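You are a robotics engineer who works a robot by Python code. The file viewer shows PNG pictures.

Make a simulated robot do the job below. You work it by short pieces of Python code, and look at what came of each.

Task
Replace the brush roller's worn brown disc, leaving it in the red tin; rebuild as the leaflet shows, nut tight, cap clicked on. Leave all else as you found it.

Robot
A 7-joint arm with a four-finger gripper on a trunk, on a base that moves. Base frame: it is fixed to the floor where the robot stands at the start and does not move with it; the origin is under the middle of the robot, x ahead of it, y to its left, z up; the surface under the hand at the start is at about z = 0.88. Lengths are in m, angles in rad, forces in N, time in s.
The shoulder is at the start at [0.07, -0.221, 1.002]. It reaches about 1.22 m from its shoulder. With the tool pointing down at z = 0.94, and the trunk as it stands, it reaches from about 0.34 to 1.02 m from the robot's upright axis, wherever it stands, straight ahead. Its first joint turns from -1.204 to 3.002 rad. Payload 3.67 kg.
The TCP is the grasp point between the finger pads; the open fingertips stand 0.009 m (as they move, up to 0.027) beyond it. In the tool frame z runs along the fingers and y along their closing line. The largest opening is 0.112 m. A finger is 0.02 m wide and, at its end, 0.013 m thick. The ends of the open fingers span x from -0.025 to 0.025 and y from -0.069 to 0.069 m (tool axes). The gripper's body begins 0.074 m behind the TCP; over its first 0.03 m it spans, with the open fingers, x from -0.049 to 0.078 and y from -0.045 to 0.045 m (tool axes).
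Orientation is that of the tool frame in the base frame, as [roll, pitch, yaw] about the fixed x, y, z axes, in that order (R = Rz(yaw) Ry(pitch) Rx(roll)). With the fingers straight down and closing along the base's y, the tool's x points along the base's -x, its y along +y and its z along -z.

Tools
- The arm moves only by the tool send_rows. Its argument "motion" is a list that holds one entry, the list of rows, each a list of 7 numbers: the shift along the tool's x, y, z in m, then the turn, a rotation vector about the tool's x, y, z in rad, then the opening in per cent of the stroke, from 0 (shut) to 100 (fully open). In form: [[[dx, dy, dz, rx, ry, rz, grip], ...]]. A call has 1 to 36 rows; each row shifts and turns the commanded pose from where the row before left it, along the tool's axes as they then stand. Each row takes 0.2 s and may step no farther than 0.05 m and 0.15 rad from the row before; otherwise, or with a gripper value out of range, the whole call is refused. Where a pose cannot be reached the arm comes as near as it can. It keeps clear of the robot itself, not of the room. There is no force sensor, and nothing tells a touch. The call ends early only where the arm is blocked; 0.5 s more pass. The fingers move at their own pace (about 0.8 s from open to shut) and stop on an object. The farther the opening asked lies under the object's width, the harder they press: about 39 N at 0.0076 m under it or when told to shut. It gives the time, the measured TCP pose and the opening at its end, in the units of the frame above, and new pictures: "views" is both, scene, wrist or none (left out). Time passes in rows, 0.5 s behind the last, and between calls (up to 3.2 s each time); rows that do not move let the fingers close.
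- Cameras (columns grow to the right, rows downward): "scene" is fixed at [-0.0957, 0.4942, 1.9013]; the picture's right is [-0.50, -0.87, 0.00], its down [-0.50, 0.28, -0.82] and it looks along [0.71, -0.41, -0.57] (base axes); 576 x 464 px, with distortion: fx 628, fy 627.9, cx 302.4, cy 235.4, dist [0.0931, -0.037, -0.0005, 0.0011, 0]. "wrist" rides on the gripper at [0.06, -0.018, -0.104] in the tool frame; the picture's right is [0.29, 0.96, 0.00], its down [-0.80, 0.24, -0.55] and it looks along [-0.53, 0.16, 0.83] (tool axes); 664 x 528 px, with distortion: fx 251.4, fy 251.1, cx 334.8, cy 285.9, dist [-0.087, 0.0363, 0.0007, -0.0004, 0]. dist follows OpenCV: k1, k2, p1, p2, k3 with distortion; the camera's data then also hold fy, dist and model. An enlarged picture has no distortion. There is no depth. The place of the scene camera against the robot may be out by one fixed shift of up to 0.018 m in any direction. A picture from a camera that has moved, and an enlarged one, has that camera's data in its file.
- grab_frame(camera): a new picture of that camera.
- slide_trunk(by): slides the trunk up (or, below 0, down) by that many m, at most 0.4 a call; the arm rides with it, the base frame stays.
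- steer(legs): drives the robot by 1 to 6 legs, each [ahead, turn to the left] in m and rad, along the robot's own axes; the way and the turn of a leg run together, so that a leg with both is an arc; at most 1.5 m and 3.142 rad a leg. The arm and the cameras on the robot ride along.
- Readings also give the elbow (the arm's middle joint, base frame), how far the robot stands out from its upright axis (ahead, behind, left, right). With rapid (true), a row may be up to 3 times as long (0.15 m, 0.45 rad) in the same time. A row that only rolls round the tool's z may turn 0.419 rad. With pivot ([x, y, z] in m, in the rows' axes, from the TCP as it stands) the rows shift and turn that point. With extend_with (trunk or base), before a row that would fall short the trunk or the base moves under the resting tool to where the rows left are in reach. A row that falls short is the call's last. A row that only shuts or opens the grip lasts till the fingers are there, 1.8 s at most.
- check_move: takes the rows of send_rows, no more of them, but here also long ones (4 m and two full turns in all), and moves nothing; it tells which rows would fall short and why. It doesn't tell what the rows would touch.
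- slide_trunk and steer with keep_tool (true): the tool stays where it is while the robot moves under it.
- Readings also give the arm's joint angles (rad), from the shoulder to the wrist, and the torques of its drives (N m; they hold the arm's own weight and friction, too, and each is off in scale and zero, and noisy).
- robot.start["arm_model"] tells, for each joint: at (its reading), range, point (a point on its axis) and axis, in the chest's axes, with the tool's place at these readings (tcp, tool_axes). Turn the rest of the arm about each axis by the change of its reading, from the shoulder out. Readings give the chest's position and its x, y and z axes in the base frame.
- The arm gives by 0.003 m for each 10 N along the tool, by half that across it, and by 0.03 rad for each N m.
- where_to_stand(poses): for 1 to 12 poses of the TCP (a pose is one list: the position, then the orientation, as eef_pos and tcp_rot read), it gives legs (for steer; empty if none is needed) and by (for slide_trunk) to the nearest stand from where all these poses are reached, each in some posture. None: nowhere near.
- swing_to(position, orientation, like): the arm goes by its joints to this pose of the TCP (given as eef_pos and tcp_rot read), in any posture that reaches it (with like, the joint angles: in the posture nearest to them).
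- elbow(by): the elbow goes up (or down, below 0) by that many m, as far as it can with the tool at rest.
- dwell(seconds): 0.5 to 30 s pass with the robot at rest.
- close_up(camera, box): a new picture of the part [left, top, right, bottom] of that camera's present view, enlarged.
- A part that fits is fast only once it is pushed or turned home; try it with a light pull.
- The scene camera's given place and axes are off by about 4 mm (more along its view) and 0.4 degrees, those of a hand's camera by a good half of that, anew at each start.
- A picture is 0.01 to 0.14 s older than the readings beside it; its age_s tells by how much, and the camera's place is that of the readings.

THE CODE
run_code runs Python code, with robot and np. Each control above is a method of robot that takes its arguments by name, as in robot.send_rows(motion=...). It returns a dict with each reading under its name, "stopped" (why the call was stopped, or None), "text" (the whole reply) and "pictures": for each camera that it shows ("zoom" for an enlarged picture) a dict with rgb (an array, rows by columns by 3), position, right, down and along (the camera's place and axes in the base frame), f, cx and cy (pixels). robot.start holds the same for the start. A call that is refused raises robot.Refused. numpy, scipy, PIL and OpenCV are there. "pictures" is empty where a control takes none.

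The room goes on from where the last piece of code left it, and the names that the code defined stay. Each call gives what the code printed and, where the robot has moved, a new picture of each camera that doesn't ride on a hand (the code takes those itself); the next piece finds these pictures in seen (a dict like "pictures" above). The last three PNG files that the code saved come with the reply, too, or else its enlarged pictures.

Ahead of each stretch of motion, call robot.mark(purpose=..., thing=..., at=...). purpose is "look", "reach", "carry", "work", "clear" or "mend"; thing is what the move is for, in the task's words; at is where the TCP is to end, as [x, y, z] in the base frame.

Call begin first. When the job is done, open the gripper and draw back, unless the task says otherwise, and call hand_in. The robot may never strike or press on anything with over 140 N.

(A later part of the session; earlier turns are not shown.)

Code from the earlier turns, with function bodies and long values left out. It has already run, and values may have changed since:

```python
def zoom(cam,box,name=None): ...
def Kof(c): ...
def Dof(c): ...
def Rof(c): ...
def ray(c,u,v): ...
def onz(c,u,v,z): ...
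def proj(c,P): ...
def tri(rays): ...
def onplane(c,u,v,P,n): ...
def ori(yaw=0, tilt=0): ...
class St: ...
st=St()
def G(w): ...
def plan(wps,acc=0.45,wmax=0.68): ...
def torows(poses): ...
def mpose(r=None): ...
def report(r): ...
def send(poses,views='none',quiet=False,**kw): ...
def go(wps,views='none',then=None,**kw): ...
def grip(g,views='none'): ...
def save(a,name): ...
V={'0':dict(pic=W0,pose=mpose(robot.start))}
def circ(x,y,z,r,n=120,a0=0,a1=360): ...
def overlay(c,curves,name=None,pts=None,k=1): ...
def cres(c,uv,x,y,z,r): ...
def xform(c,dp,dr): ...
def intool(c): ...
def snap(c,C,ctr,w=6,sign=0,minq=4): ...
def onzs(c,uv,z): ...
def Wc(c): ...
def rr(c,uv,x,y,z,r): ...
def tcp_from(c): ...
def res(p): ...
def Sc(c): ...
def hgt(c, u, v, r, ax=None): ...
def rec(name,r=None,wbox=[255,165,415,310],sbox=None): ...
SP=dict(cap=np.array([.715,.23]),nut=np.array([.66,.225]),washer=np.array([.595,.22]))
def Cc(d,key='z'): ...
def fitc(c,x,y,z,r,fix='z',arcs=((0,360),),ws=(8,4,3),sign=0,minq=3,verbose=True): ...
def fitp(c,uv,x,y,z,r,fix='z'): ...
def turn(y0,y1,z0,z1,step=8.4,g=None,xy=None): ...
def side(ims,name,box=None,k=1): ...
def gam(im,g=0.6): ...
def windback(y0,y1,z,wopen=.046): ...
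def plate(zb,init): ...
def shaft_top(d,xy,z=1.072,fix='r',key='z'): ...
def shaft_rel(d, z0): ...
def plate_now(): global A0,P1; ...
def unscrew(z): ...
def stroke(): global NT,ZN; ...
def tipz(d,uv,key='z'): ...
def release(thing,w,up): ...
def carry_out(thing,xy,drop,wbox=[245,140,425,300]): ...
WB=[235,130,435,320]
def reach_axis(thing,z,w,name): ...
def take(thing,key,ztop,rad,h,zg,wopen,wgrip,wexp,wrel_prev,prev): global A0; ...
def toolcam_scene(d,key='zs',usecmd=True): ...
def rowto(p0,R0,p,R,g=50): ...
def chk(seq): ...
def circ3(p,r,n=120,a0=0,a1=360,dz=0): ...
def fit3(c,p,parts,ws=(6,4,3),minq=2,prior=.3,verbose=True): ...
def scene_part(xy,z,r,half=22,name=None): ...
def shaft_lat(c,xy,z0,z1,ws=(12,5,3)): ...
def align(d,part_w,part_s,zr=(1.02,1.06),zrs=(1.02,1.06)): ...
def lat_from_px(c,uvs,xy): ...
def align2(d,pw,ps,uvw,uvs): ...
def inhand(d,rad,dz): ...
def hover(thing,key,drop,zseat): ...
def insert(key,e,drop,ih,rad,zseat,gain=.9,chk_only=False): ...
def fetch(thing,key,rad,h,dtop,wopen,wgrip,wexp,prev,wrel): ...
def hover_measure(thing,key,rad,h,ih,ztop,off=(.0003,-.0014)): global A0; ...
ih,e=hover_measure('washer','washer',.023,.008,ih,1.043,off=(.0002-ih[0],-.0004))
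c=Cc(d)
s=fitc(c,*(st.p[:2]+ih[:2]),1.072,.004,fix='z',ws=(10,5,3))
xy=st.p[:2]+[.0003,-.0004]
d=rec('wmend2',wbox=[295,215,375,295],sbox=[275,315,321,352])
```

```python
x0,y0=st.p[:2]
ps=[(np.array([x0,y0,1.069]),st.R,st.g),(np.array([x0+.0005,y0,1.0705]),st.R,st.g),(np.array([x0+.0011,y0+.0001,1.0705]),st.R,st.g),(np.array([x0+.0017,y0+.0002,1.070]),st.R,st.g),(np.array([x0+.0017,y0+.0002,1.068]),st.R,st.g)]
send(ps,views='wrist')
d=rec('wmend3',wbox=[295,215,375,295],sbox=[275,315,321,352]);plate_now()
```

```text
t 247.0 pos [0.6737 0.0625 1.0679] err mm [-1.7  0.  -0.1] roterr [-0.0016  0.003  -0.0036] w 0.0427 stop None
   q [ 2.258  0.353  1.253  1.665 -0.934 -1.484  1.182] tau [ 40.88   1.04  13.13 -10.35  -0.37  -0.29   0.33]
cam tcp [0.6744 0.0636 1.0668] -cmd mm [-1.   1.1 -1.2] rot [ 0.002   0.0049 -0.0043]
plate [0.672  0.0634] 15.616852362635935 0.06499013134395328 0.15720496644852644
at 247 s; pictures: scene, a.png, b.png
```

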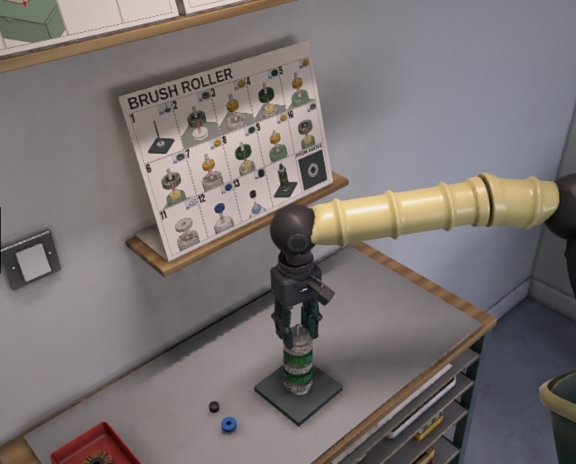

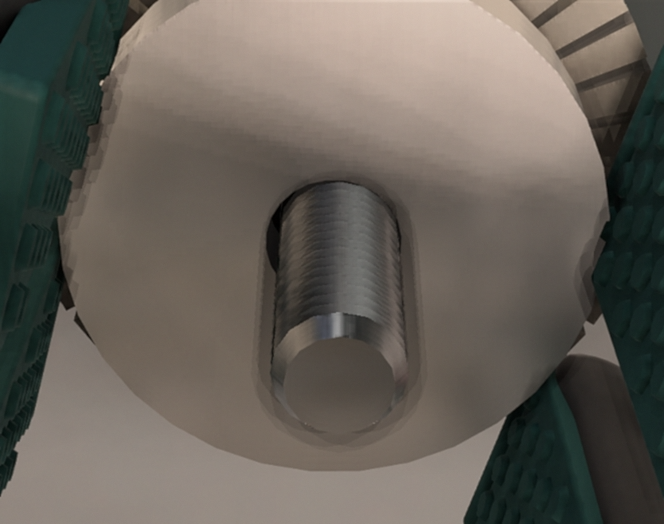

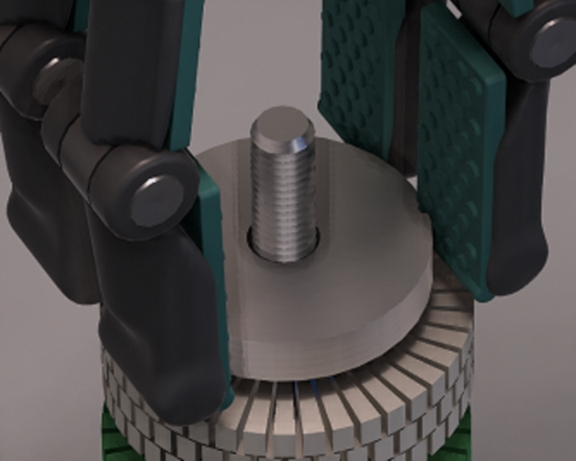

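```python
robot.mark(purpose='carry',thing='washer',at=[st.p[0],st.p[1],1.0638])
r=go([dict(p=[st.p[0]-.0004,st.p[1]+.0003,1.0638],v=.025)],views='wrist')
d=rec('wseat',wbox=WB,sbox=[262,305,332,361])
assert mpose()[0][2]<1.0665
release('washer',.064,.06)
x,y=SP['nut'];p=st.p.copy();zg=0.9212
robot.mark(purpose='reach',thing='nut',at=[x,y,zg])
r=go([dict(p=[p[0],p[1],1.10],R=ori(10),v=.14),dict(p=[p[0],p[1]+.003,1.122],R=ori(25),r=.02),dict(p=[x,y,1.122],R=ori(100),r=.055,g=G(.048),gat=.4),dict(p=[x,y,zg+.02],R=ori(180))],views='wrist')
d=rec('nutpre2',wbox=[265,150,405,290]);print(r['elbow'])
zst=zoom('scene',[262,315,332,400],'c.png')
```

```text
t 247.4 pos [0.6741 0.0639 1.0644] err mm [-0.9  1.1  0.6] roterr [-0.0026  0.003  -0.0036] w 0.0427 stop None
   q [ 2.257  0.353  1.25   1.669 -0.935 -1.478  1.183] tau [ 41.91   0.59  13.5  -10.96  -0.27  -0.2    0.48]
cam tcp [0.6751 0.0641 1.0651] -cmd mm [0.2 1.3 1.3] rot [ 0.0008  0.0045 -0.0035]
t 253.7 pos [0.6591 0.2259 0.9411] err mm [-0.9  0.9 -0.1] roterr [-0.0036 -0.004  -0.004 ] w 0.048 stop None
   q [ 1.813  0.117  1.6    1.576 -1.33  -1.63  -1.67 ] tau [47.01  3.72 17.04 -3.51 -0.2  -0.22  0.47]
cam tcp [0.659  0.2251 0.9412] -cmd mm [-1.   0.1 -0. ] rot [-0.0046 -0.0017 -0.0025]
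[0.5741, -0.2458, 1.1272]
at 254 s; pictures: scene, a.png, b.png, c.png
```

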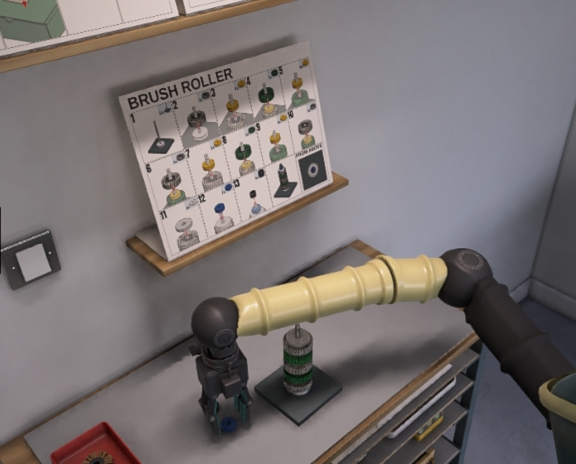

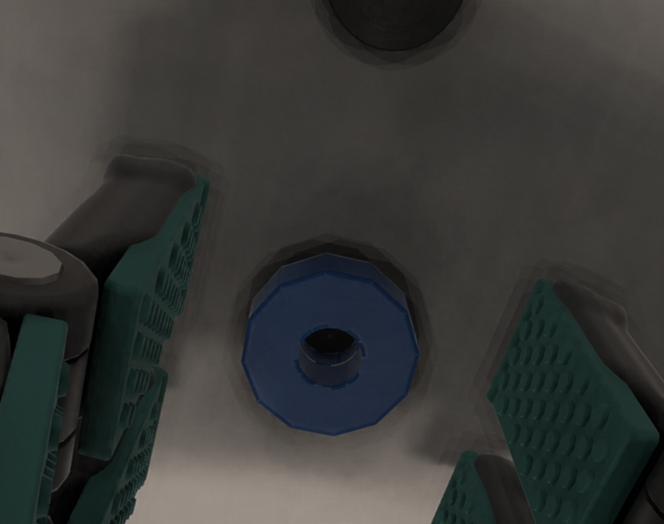

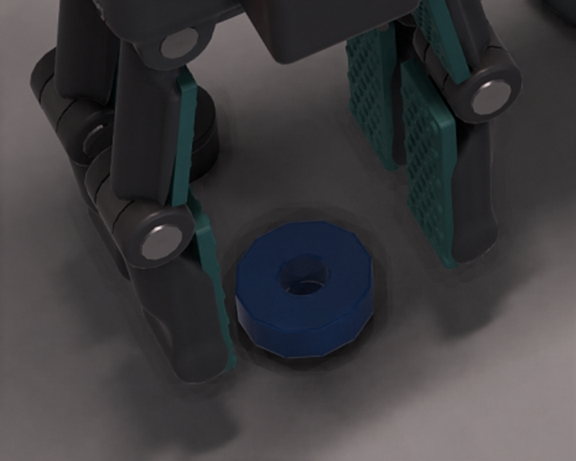

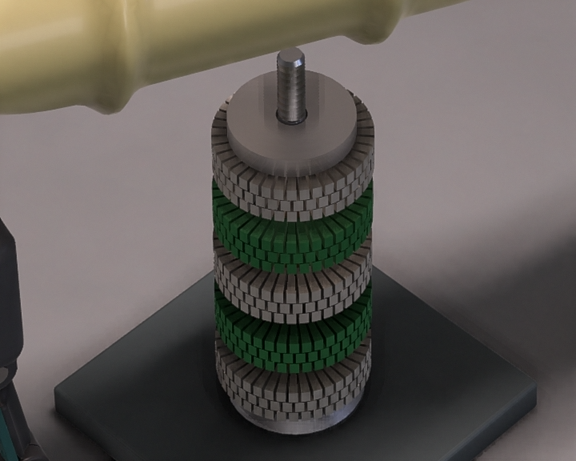

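```python
c=Cc(d)
top=[(329,273),(372,281),(403,309),(419,350),(411,392),(378,424),(333,435),(286,425),(253,395),(242,352),(254,311),(284,282)]
b=fitp(c,top,x,y,.905,.0149,'r')
assert np.linalg.norm(b[:2]-[x,y])<.004
r=go([dict(p=[b[0],b[1],b[2]+.0168],v=.06)],then=0.,views='wrist')
d=rec('nutgrip2');print(r['elbow'],r['grip_width'])
zst=zoom('scene',[262,300,332,360],'c.png')
```

```text
fitp [658.43 224.5  902.65  14.9 ] [-0.2   0.07 -0.21 -0.02  0.26  0.08 -0.23 -0.01  0.07 -0.1   0.05  0.23]
t 255.3 pos [0.6596 0.2271 0.9189] err mm [ 1.2  2.6 -0.6] roterr [-0.0026 -0.001  -0.005 ] w 0.0256 stop None
   q [ 1.791  0.12   1.585  1.592 -1.354 -1.609 -1.658] tau [47.17  1.15 17.1  -2.7  -0.16 -0.34  0.47]
cam tcp [0.6577 0.2254 0.9196] -cmd mm [-0.8  0.9  0.2] rot [-0.0056 -0.0015 -0.0059]
[0.5774, -0.248, 1.1153] 0.0256
at 255 s; pictures: scene, a.png, b.png, c.png
```

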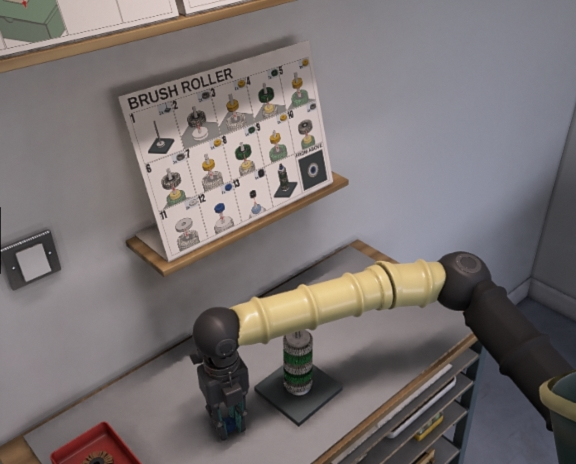

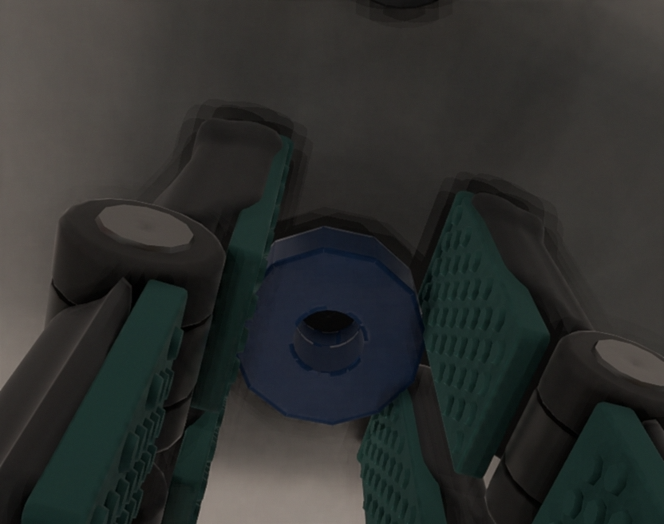

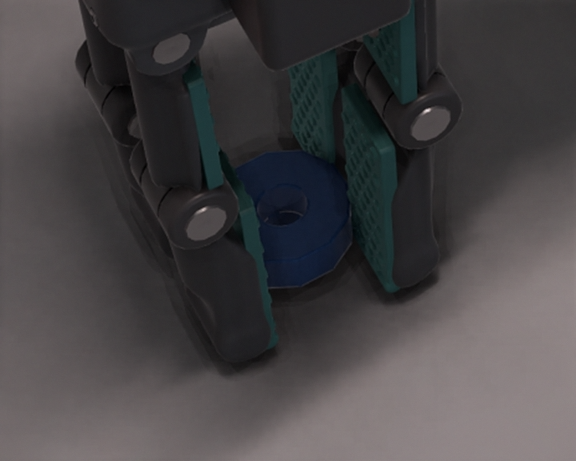

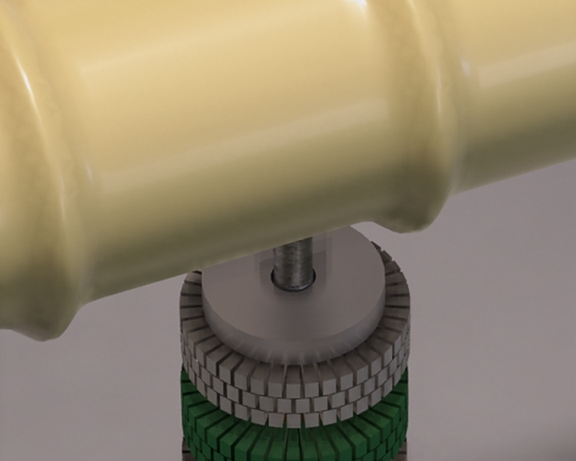

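```python
p=st.p.copy();A0=np.array([.6712,.0624])
robot.mark(purpose='carry',thing='nut',at=[*A0,1.080])
r=go([dict(p=p+[0,0,.03],v=.1),dict(p=[p[0],p[1],1.132],R=ori(205),r=.055),dict(p=[*A0,1.132],R=ori(236),r=.017),dict(p=[*A0,1.113],v=.06)],views='wrist')
d=rec('nuthover',sbox=[262,305,332,361]);print(r['elbow']);c=Cc(d);plate_now();A0=st.p[:2].copy()
d['z2']=zoom('scene',[280,314,316,344])
side([V['nutoff']['z2']['rgb'],d['z2']['rgb']],'c.png')
side([gam(V['nutoff']['z']['rgb']),gam(d['z']['rgb'])],'a.png',[180,60,480,450],1.8)
for k in ('nutoff','nuthover'):
    dd=V[k];cc=Cc(dd);pp=dd['cmd'][0]
    a=fitc(cc,pp[0],pp[1],1.043,.023,fix='zr',arcs=((10,130),),ws=(10,5,3));h=fitc(cc,pp[0],pp[1],pp[2]-.0171,.0054,fix='z',ws=(6,3),minq=1.5);hw=fitc(cc,*a[:3],.00575,fix='zr',arcs=((-20,130),),ws=(5,3));print(k,(a[:2]-h[:2])*1e3,(hw[:2]-h[:2])*1e3)
```

```text
t 258.4 pos [0.6701 0.0633 1.1137] err mm [-1.1  0.9  0.7] roterr [-0.0039 -0.0005 -0.0074] w 0.0256 stop None
   q [ 2.014  0.372  1.656  1.616 -1.138 -1.791 -2.805] tau [44.6   0.41 15.8  -7.13 -0.45 -0.25  0.5 ]
cam tcp [0.6699 0.0632 1.1148] -cmd mm [-1.3  0.8  1.8] rot [-0.0044 -0.0021 -0.0052]
[0.5161, -0.3739, 1.2204]
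plate [0.672  0.0634] 15.532816529044096 0.06505561111753465 0.13295951548569773
fit [ 670.85   63.43 1043.     23.  ] n 34 med 0.09
fit [ 670.94   62.28 1095.9     5.38] n 120 med 0.07
fit [ 670.81   63.52 1043.      5.75] n 50 med 0.05
nutoff [-0.0842  1.1494] [-0.1308  1.2398]
fit [ 672.15   62.75 1043.     23.  ] n 34 med 0.09
fit [ 671.12   62.42 1095.9     5.36] n 120 med 0.05
fit [ 672.05   63.   1043.      5.75] n 50 med 0.06
nuthover [1.0306 0.3351] [0.9261 0.5793]
at 258 s; pictures: scene, b.png, c.png, a.png
```

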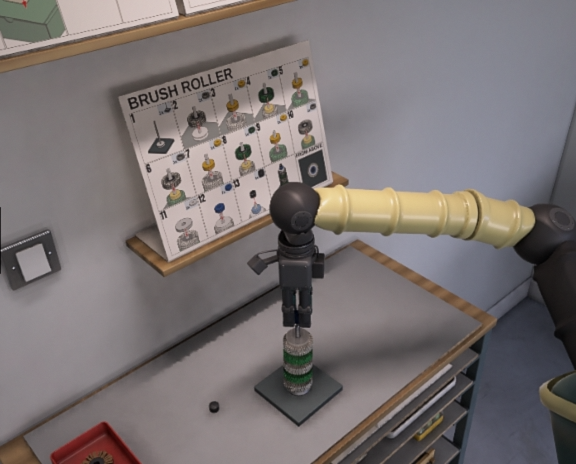

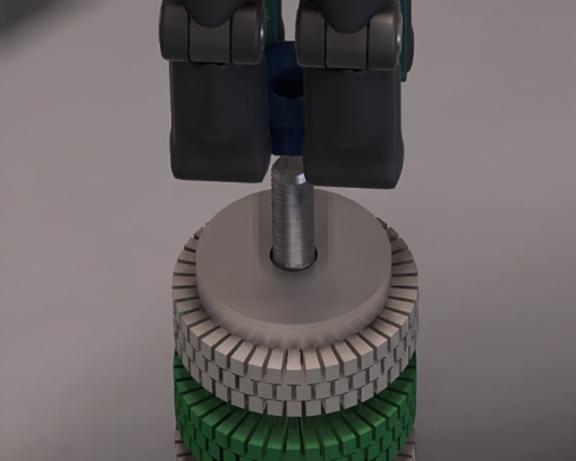

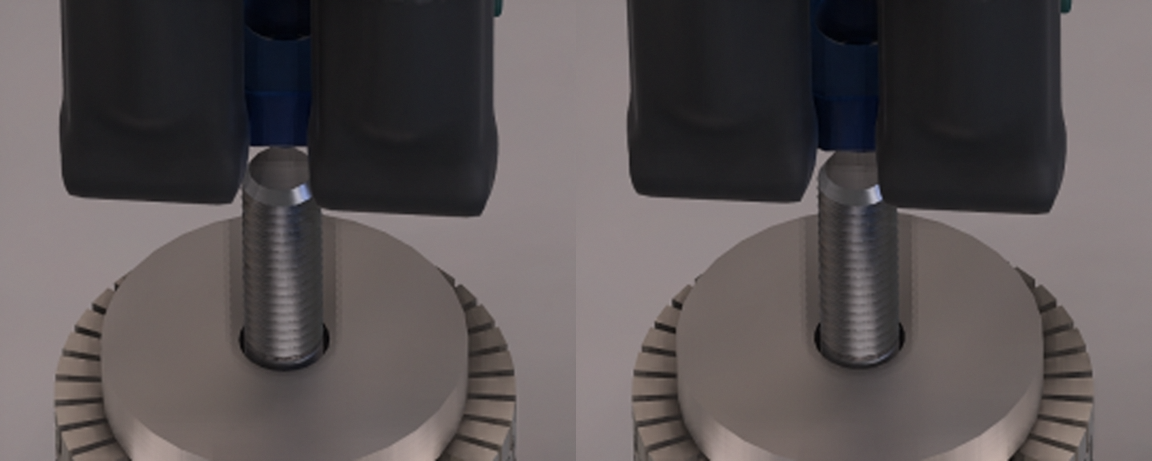

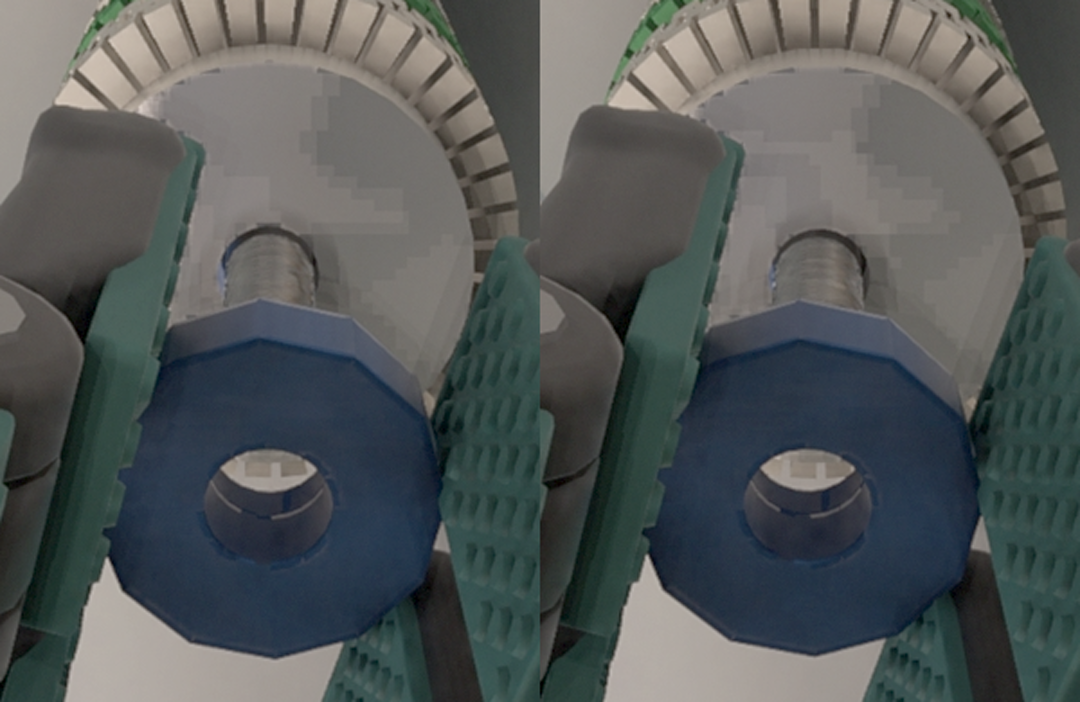

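```python
A0=A0+[.0004,-.0006]
r=go([dict(p=[*A0,1.108],v=.03),dict(p=[*A0,1.0955],v=.03)],views='wrist')
d=rec('nutin',sbox=[262,305,332,361])
assert mpose()[0][2]<1.0985
r=go([dict(p=[*A0,1.084],v=.03),dict(p=[*A0,1.0790],v=.015)],views='wrist')
d=rec('nutset',sbox=[262,305,332,361]);print(np.array(shaft_rel(d,1.0715))*1e3)
side([gam(V[k]['z']['rgb']) for k in ('nut1446','nutset')],'c.png',[200,140,460,450],2)
```

```text
t 259.5 pos [0.6695 0.0629 1.1011] err mm [-2.1  1.1  5.6] roterr [ 0.0013 -0.0052 -0.0054] w 0.0256 stop None
   q [ 1.995  0.38   1.658  1.639 -1.157 -1.777 -2.794] tau [38.26 -1.66 10.59 -5.33 -0.75  0.33  0.45]
cam tcp [0.6691 0.0601 1.1021] -cmd mm [-2.5 -1.7  6.6] rot [ 0.0008 -0.0068 -0.0075]
Traceback (most recent call last):
  File "code89", line 4, in <module>
    assert mpose()[0][2]<1.0985
           ^^^^^^^^^^^^^^^^^^^^
AssertionError
at 260 s; pictures: scene, a.png, b.png
```

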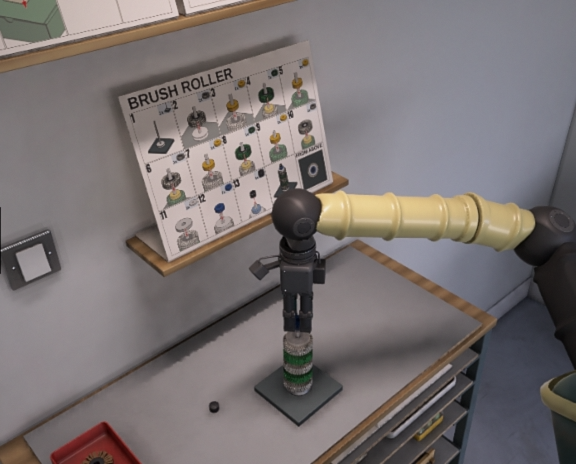

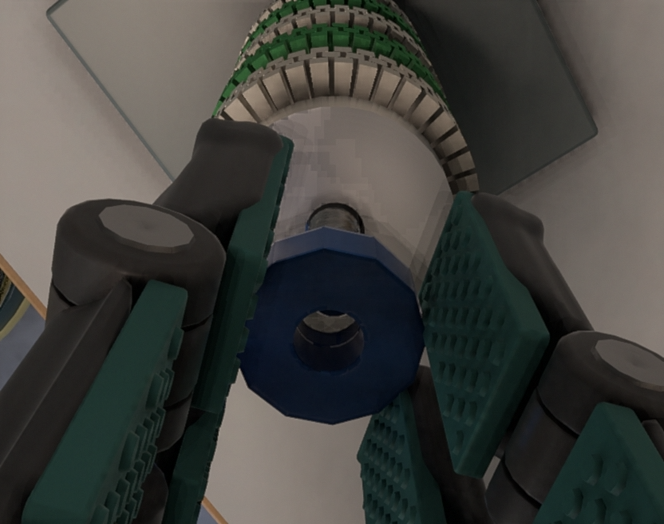

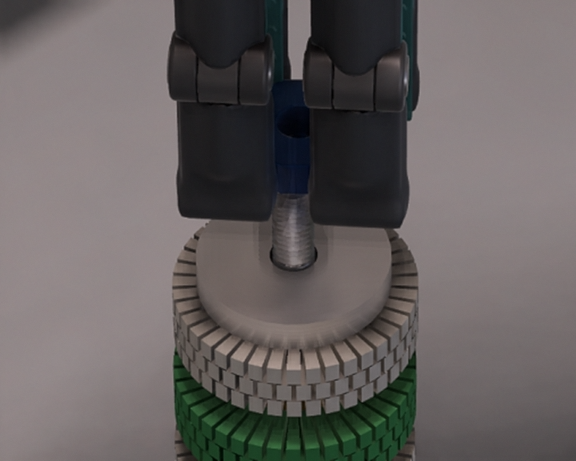

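```python
d['z3']=zoom('wrist',[315,240,355,272]);save(gam(d['z3']['rgb'],.5),'a.png')
d['z2']=zoom('scene',[280,314,316,344]);side([gam(V['nutoff']['z2']['rgb']),gam(d['z2']['rgb'])],'c.png')
cc=Cc(d);pp=st.p;dz=pp[2]-1.1016
a=fitc(cc,pp[0]+.002,pp[1],1.043+dz,.023,fix='zr',arcs=((10,130),),ws=(10,5,3));h=fitc(cc,pp[0],pp[1],pp[2]-.0171,.0054,fix='z',ws=(6,3),minq=1.5);hw=fitc(cc,*a[:3],.00575,fix='zr',arcs=((-20,130),),ws=(5,3));print((a[:2]-h[:2])*1e3,(hw[:2]-h[:2])*1e3)
c3=Cc(d,'z3')
im=overlay(dict(c3,rgb=gam(c3['rgb'],.5)),[circ(*h),circ(h[0],h[1],h[2]-.014,h[3]),circ(h[0],h[1],h[2]-.014,.004)],'b.png')
```

```text
fit [ 673.87   63.35 1036.9    23.  ] n 33 med 0.23
fit [ 671.45   61.71 1078.4     5.43] n 120 med 0.05
fit [ 672.66   63.14 1036.9     5.75] n 50 med 0.04
[2.4241 1.6313] [1.2073 1.4284]
at 260 s; pictures: a.png, c.png, b.png
```

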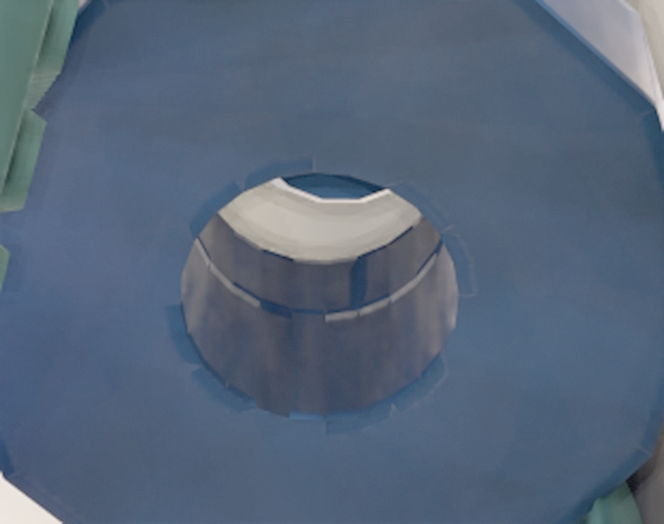

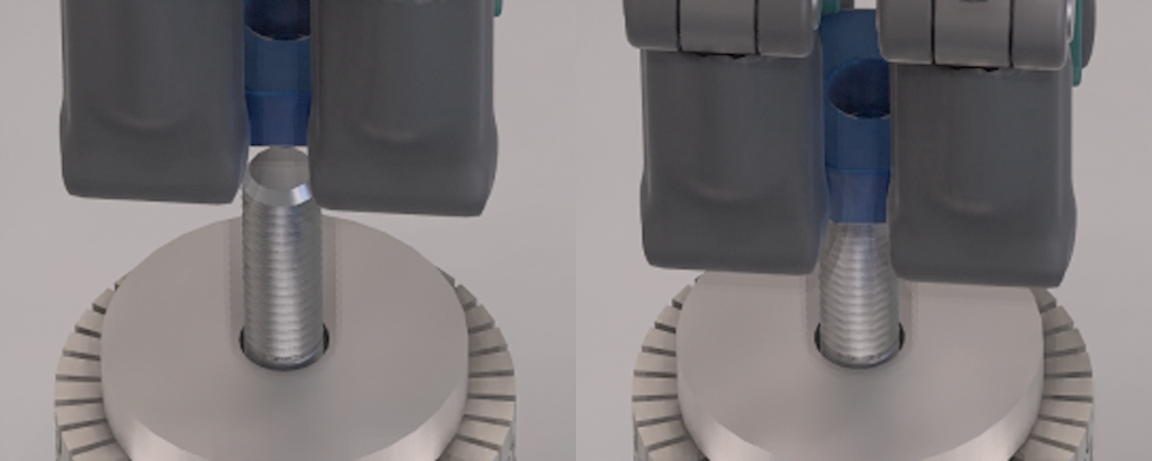

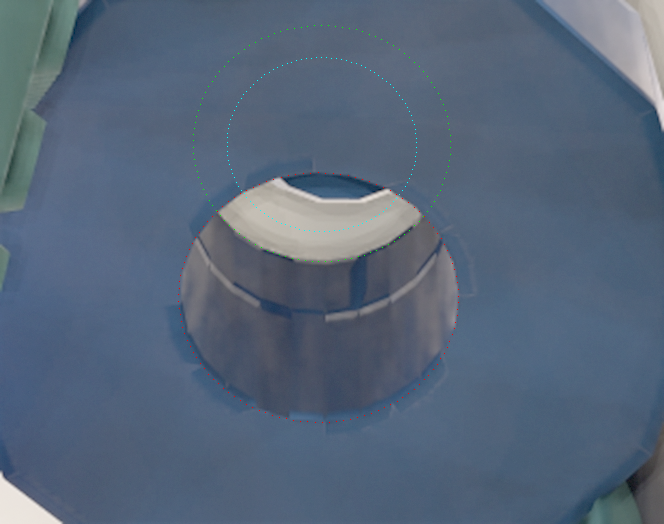

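```python
robot.mark(purpose='mend',thing='nut',at=[A0[0]+.0011,A0[1]+.0008,1.096])
A1=A0+[.0011,.0008]
ps=[(np.array([*A0,1.0995]),st.R,0.),(np.array([*((A0+A1)/2),1.101]),st.R,0.),(np.array([*A1,1.101]),st.R,0.),(np.array([*A1,1.0995]),st.R,0.),(np.array([*A1,1.0975]),st.R,0.)]
r=send(ps,views='wrist');A0=A1
d=rec('nutin2',sbox=[262,305,332,361]);d['z3']=zoom('wrist',[315,240,355,272]);save(gam(d['z3']['rgb'],.5),'c.png')
```

```text
t 260.8 pos [0.6713 0.0634 1.0957] err mm [-1.4  0.8 -1.8] roterr [-0.0012  0.0001 -0.0054] w 0.0256 stop None
   q [ 1.993  0.377  1.651  1.639 -1.157 -1.773 -2.794] tau [44.99  0.41 15.22 -6.24 -0.32 -0.19  0.45]
cam tcp [0.6709 0.063  1.097 ] -cmd mm [-1.8  0.4 -0.5] rot [-0.0047 -0.005  -0.0069]
at 261 s; pictures: scene, a.png, b.png, c.png
```

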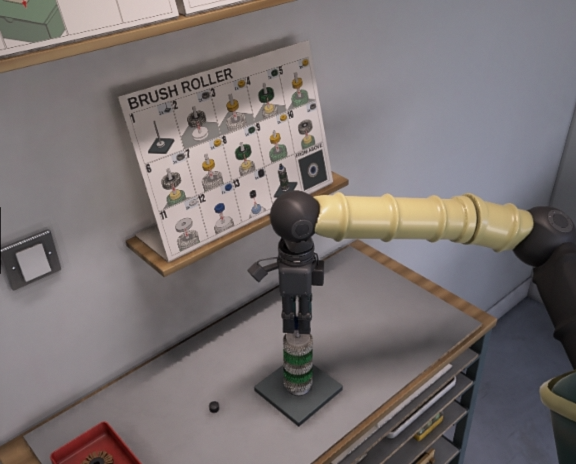

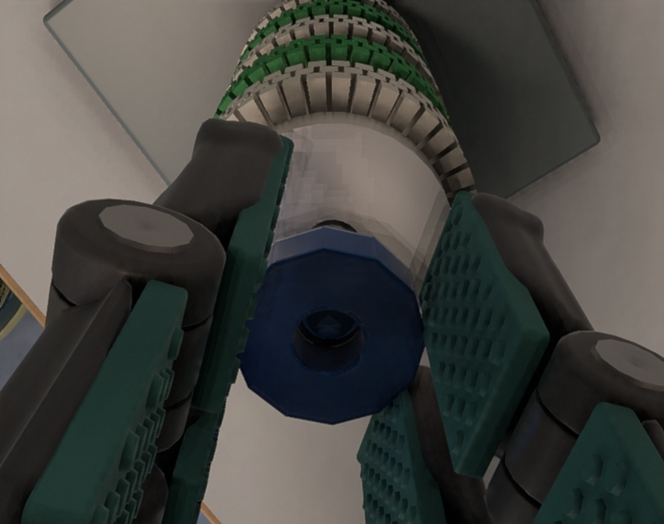

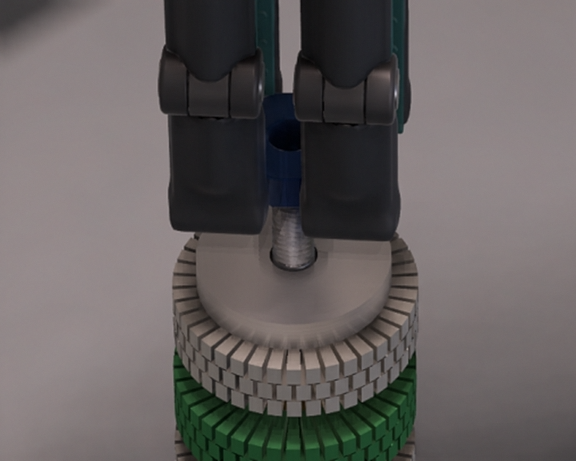

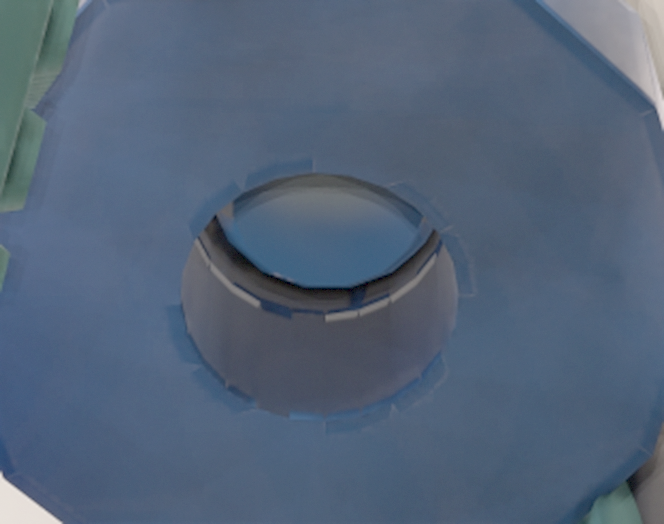

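```python
A0=A0+[0,-.0003]
robot.mark(purpose='carry',thing='nut',at=[*A0,1.080])
r=go([dict(p=[*A0,1.084],v=.03),dict(p=[*A0,1.0790],v=.015)],views='wrist')
d=rec('nutset',sbox=[262,305,332,361]);print(np.array(shaft_rel(d,1.0715))*1e3)
side([gam(V[k]['z']['rgb']) for k in ('nut1446','nutset')],'c.png',[200,140,460,450],2)
```

```text
t 262.1 pos [0.6725 0.0639 1.0777] err mm [-0.2  1.6 -1.3] roterr [ 0.0005 -0.0011 -0.0054] w 0.0256 stop None
   q [ 1.983  0.386  1.637  1.662 -1.168 -1.749 -2.789] tau [45.93  0.84 15.22 -5.97 -0.18 -0.82  0.36]
cam tcp [0.6715 0.0619 1.0799] -cmd mm [-1.2 -0.4  0.9] rot [-0.0022 -0.0028 -0.0062]
[-8.5602  3.9495]
at 262 s; pictures: scene, a.png, b.png, c.png
```

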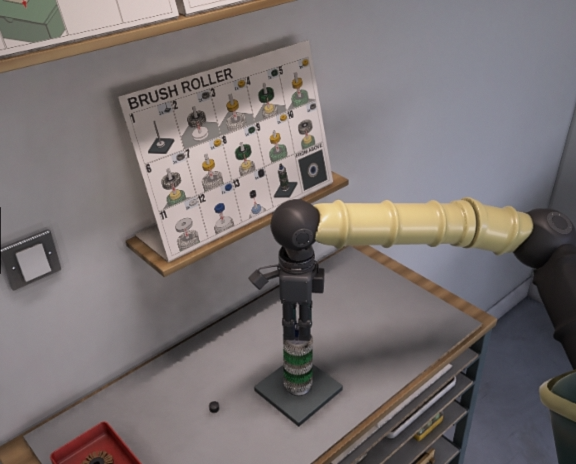

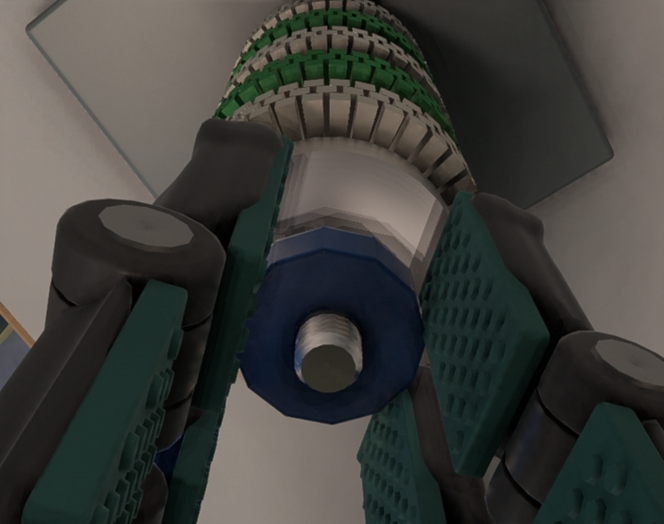

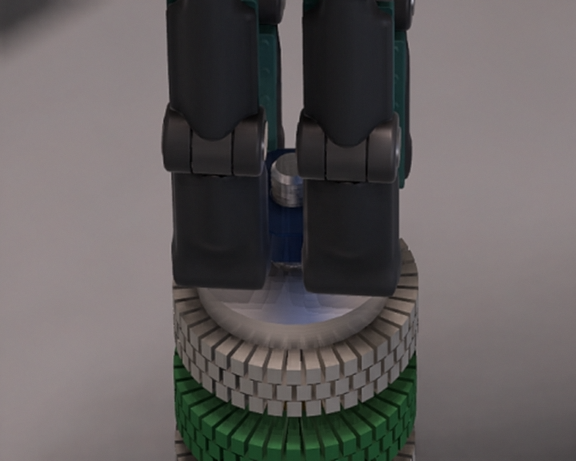

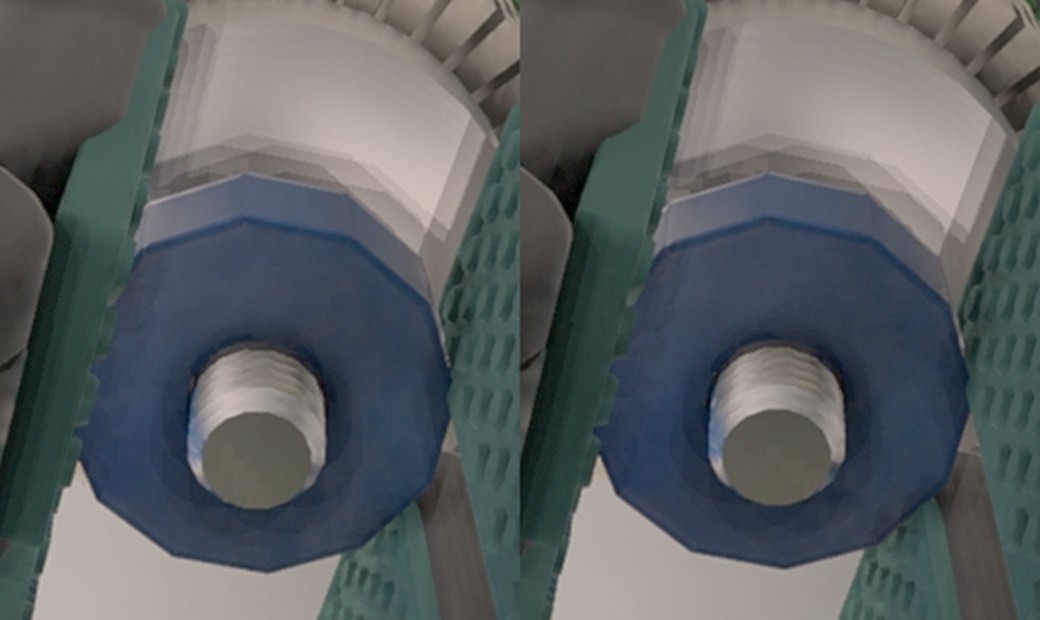

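```python
robot.mark(purpose='work',thing='nut',at=[*A0,1.0775])
A0=np.array([.6718,.0626])
ps=turn(236,228,1.079,1.0772,xy=A0)+turn(228,64,1.0772,1.0772,step=16.5,xy=A0)+turn(64,56,1.0772,1.0765,xy=A0)
r=send(ps,views='wrist')
d=rec('on180',sbox=[262,305,332,361]);print(np.array(shaft_rel(d,1.0695))*1e3,r['elbow']);A_=A0.copy();plate_now();A0=A_
side([gam(V[k]['z']['rgb']) for k in ('nutset','on180')],'c.png',[200,140,460,450],2)
```

```text
t 264.8 pos [0.6709 0.0637 1.0788] err mm [-0.9  1.1  2.3] roterr [ 0.0036 -0.0018 -0.0068] w 0.0256 stop None
   q [ 2.334  0.333  1.175  1.663 -0.864 -1.436  0.164] tau [37.27  1.26 10.66 -7.48  0.71 -1.37  0.44]
cam tcp [0.6717 0.0634 1.0802] -cmd mm [-0.1  0.8  3.7] rot [ 0.0029 -0.0006 -0.008 ]
[-7.7566  3.9562] [0.4439, -0.3607, 1.3413]
plate [0.6719 0.0634] 15.6668333045174 0.06498113288046736 0.09417157317621883
at 265 s; pictures: scene, a.png, b.png, c.png
```

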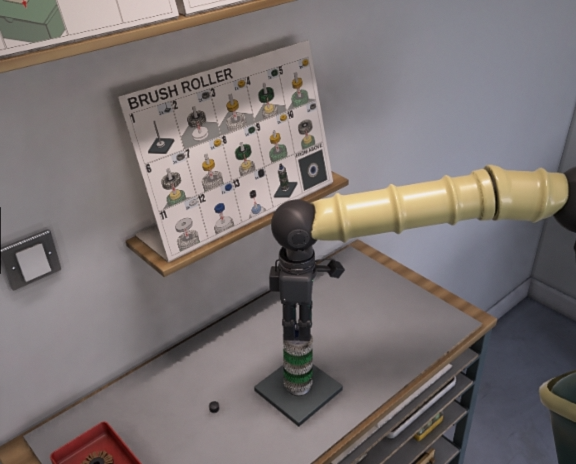

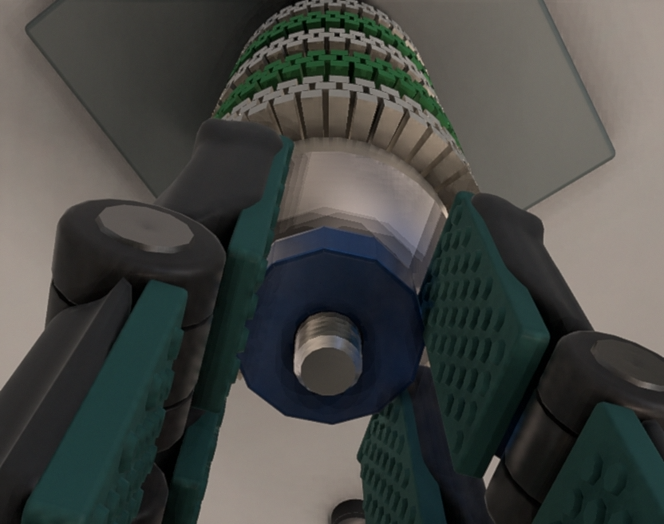

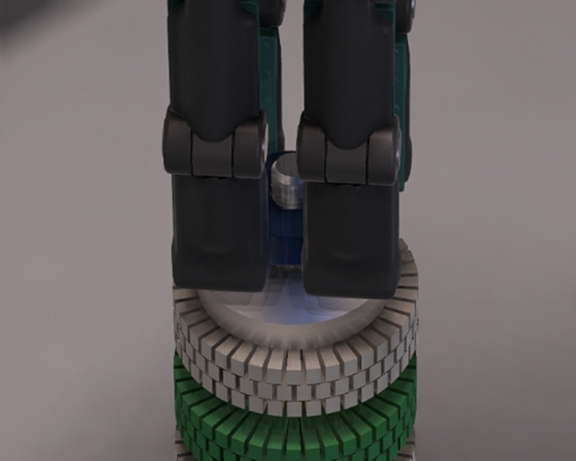

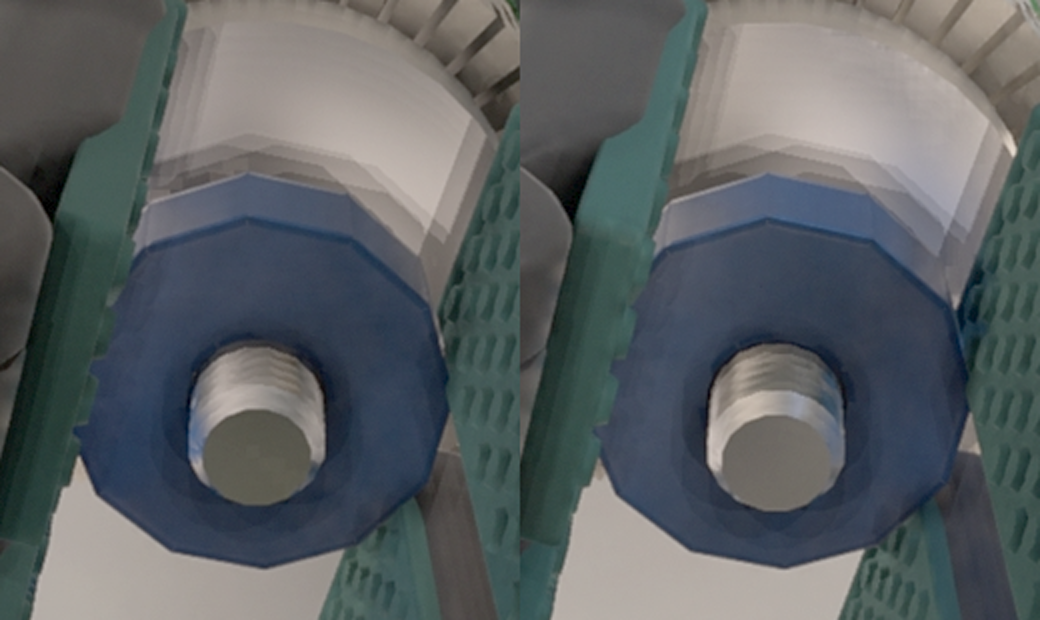

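```python
def nut_top_rel(d):
    c=Cc(d);p=d['cmd'][0];best=None
    for dz in (-.015,-.016,-.017,-.018):
        try: a=fitc(c,p[0],p[1],p[2]+dz,.0145,fix='z',arcs=None or ((0,360),),ws=(4,3),minq=1.5,verbose=False)
        except Exception: continue
        E=snap(c,circ(*a),a[:3],3,0,1.5);sc=(np.abs(rr(c,E,*a))<.0003).sum()
        if best is None or sc>best[0]: best=(sc,a)
    a=best[1];o=np.array(c['position']);dd=a[:3]-o;t=((p[:2]-o[:2])@dd[:2])/(dd[:2]@dd[:2]);return (o+t*dd)[2]-p[2]
def protr(d,srel):
    s=shaft_rel(d,d['cmd'][0][2]+srel)[0];nt=nut_top_rel(d);return s,nt,s-nt
for k,s_ in (('nutgrip',-.001),('nut366',-.0026),('nut726',-.0044),('nut1086',-.006),('nut1446',-.008),('nutset',-.0086),('on180',-.0078)): print(k,np.array(protr(V[k],s_))*1e3)
r=send(turn(56,-108,1.0765,1.0765,step=18.3,xy=A0)+turn(-108,-124,1.0765,1.076,step=8,xy=A0),views='wrist')
d=rec('on360',sbox=[262,305,332,361]);print(np.array(protr(d,-.007))*1e3,r['elbow'])
def screw(z,y1=-124,press=.0018):
    ps=[(np.array([*A0,p[2]]),R,g) for p,R,g in windback(-124,236,z)];send(ps+[(ps[-1][0],ps[-1][1],0.)],quiet=True)
    z1=z-press
    ps=turn(236,228,z,z1,xy=A0)+turn(228,64,z1,z1,step=18.3,xy=A0)+turn(64,56,z1,z1-.0009,xy=A0)+turn(56,y1+8,z1-.0009,z1-.0009,step=18,xy=A0)+turn(y1+8,y1,z1-.0009,z1-.0013,xy=A0)
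    return send(ps,views='wrist')
r=screw(1.0775)
d=rec('on720',sbox=[262,305,332,361]);print(np.array(protr(d,-.0055))*1e3,r['elbow']);A_=A0.copy();plate_now();A0=A_
side([gam(V[k]['z']['rgb']) for k in ('nutgrip','on720')],'c.png',[200,140,460,450],2)
```

```text
nutgrip [ -1.0556 -15.6384  14.5828]
nut366 [ -2.5071 -15.6256  13.1184]
nut726 [ -4.3153 -16.0091  11.6939]
nut1086 [ -5.9256 -16.0695  10.1439]
nut1446 [ -8.0971 -16.7621   8.6649]
nutset [ -8.5834 -17.128    8.5446]
on180 [ -7.7284 -17.0604   9.332 ]
t 267.4 pos [0.6708 0.0643 1.0774] err mm [-1.   1.7  1.4] roterr [ 0.0019 -0.0044 -0.0064] w 0.0256 stop None
   q [ 2.77  -0.058  0.517  1.667 -0.15  -1.121  2.738] tau [ 31.74  10.46  -1.34 -14.26  -0.39  -1.44   0.44]
cam tcp [0.6699 0.0631 1.0775] -cmd mm [-1.9  0.5  1.5] rot [ 0.0004 -0.0076 -0.0064]
[ -7.0885 -17.1794  10.0909] [0.287, -0.1744, 1.4742]
t 277.4 pos [0.6702 0.063  1.0764] err mm [-1.6  0.4  2. ] roterr [ 0.0013 -0.0052 -0.0054] w 0.026 stop None
   q [ 2.759 -0.042  0.534  1.669 -0.176 -1.121  2.759] tau [ 31.21   9.76   1.75 -13.79   0.4   -0.4    0.51]
cam tcp [0.6698 0.0616 1.0758] -cmd mm [-2.  -1.   1.4] rot [ 0.0013 -0.0072 -0.0064]
[ -5.8641 -17.3749  11.5108] [0.2946, -0.1826, 1.4739]
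plate [0.6719 0.0634] 15.618043909520146 0.06495039303636978 0.07648242393127475
at 277 s; pictures: scene, a.png, b.png, c.png
```

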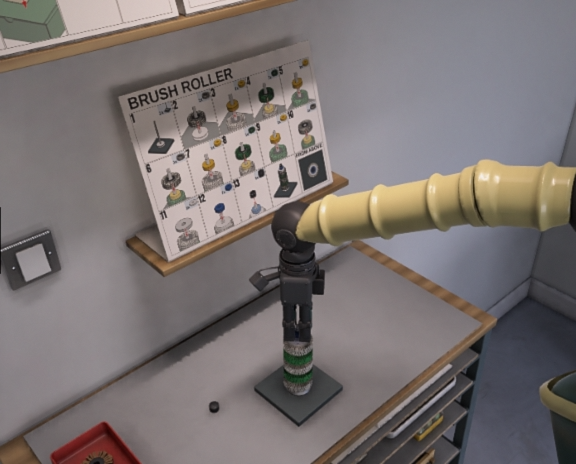

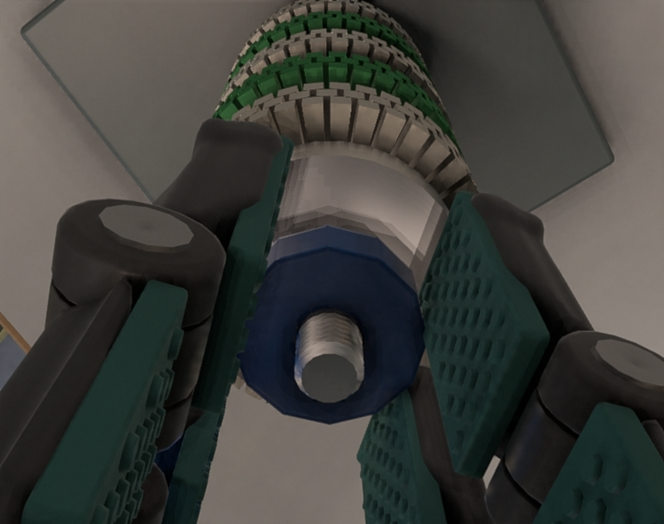

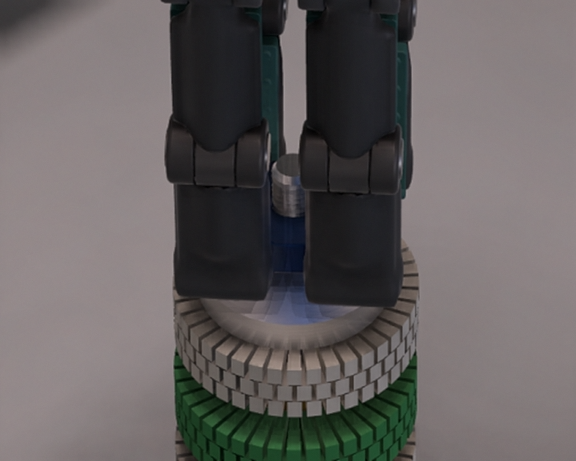

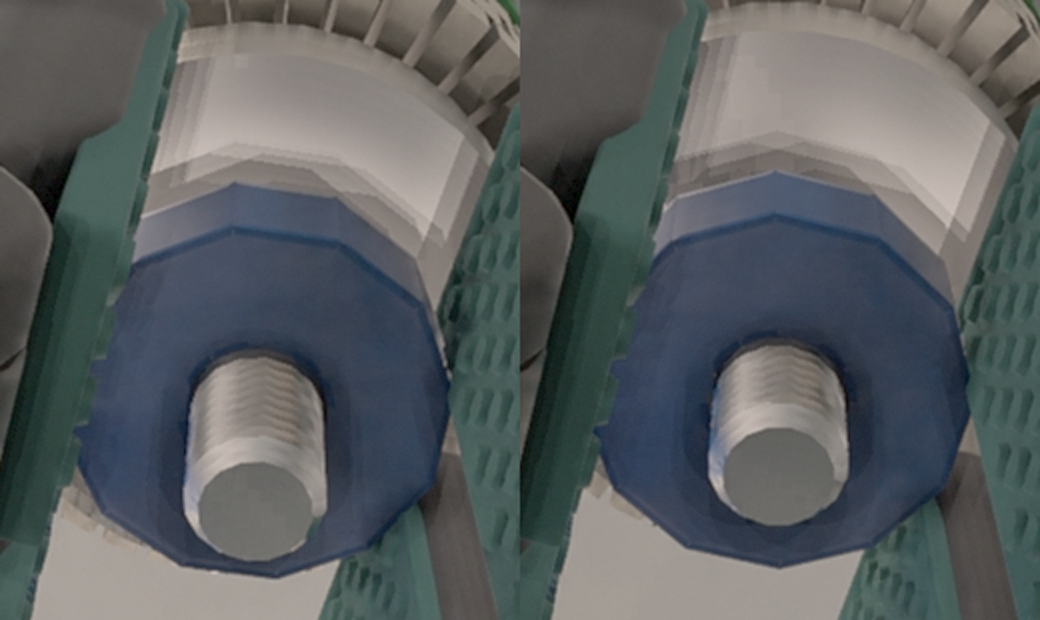

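```python
r=screw(1.0752)
d=rec('on1080',sbox=[262,305,332,361]);pr=protr(d,-.0035);print(np.array(pr)*1e3,r['elbow']);A_=A0.copy();plate_now();A0=A_
assert abs(pr[2]-.013)<.0005
r=screw(1.0737,y1=-64)
d=rec('on1380',sbox=[262,305,332,361]);pr=protr(d,-.0022);print(np.array(pr)*1e3,r['elbow']);A_=A0.copy();plate_now();A0=A_
side([gam(V[k]['z']['rgb']) for k in ('nutgrip','on1380')],'c.png',[200,140,460,450],2)
```

```text
t 287.6 pos [0.6707 0.0638 1.0729] err mm [-1.1  1.2  0.8] roterr [ 0.0056 -0.0043 -0.0114] w 0.0256 stop None
   q [ 2.747 -0.026  0.548  1.672 -0.195 -1.119  2.784] tau [ 31.48   8.89   0.49 -14.79  -0.31  -0.84   0.48]
cam tcp [0.6699 0.0615 1.0736] -cmd mm [-1.9 -1.1  1.5] rot [ 0.0053 -0.0056 -0.0121]
[ -3.0451 -16.0225  12.9775] [0.2974, -0.1883, 1.4737]
plate [0.6719 0.0634] 15.600242463204886 0.06493616863236268 0.07467133407013105
t 297.1 pos [0.6714 0.0633 1.0734] err mm [-0.4  0.7  2.8] roterr [ 0.0034 -0.0024 -0.0096] w 0.026 stop None
   q [ 2.601  0.157  0.791  1.67  -0.513 -1.21   1.993] tau [ 34.07   4.09   6.29 -12.92   0.17  -0.42   0.41]
cam tcp [0.6718 0.0616 1.0741] -cmd mm [-0.  -1.   3.5] rot [ 0.0029 -0.0045 -0.009 ]
[ -2.7768 -17.0428  14.2661] [0.3615, -0.2771, 1.4338]
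plate [0.6718 0.0634] 15.625075626659726 0.06493669287902604 0.07480027283741225
at 297 s; pictures: scene, a.png, b.png, c.png
```

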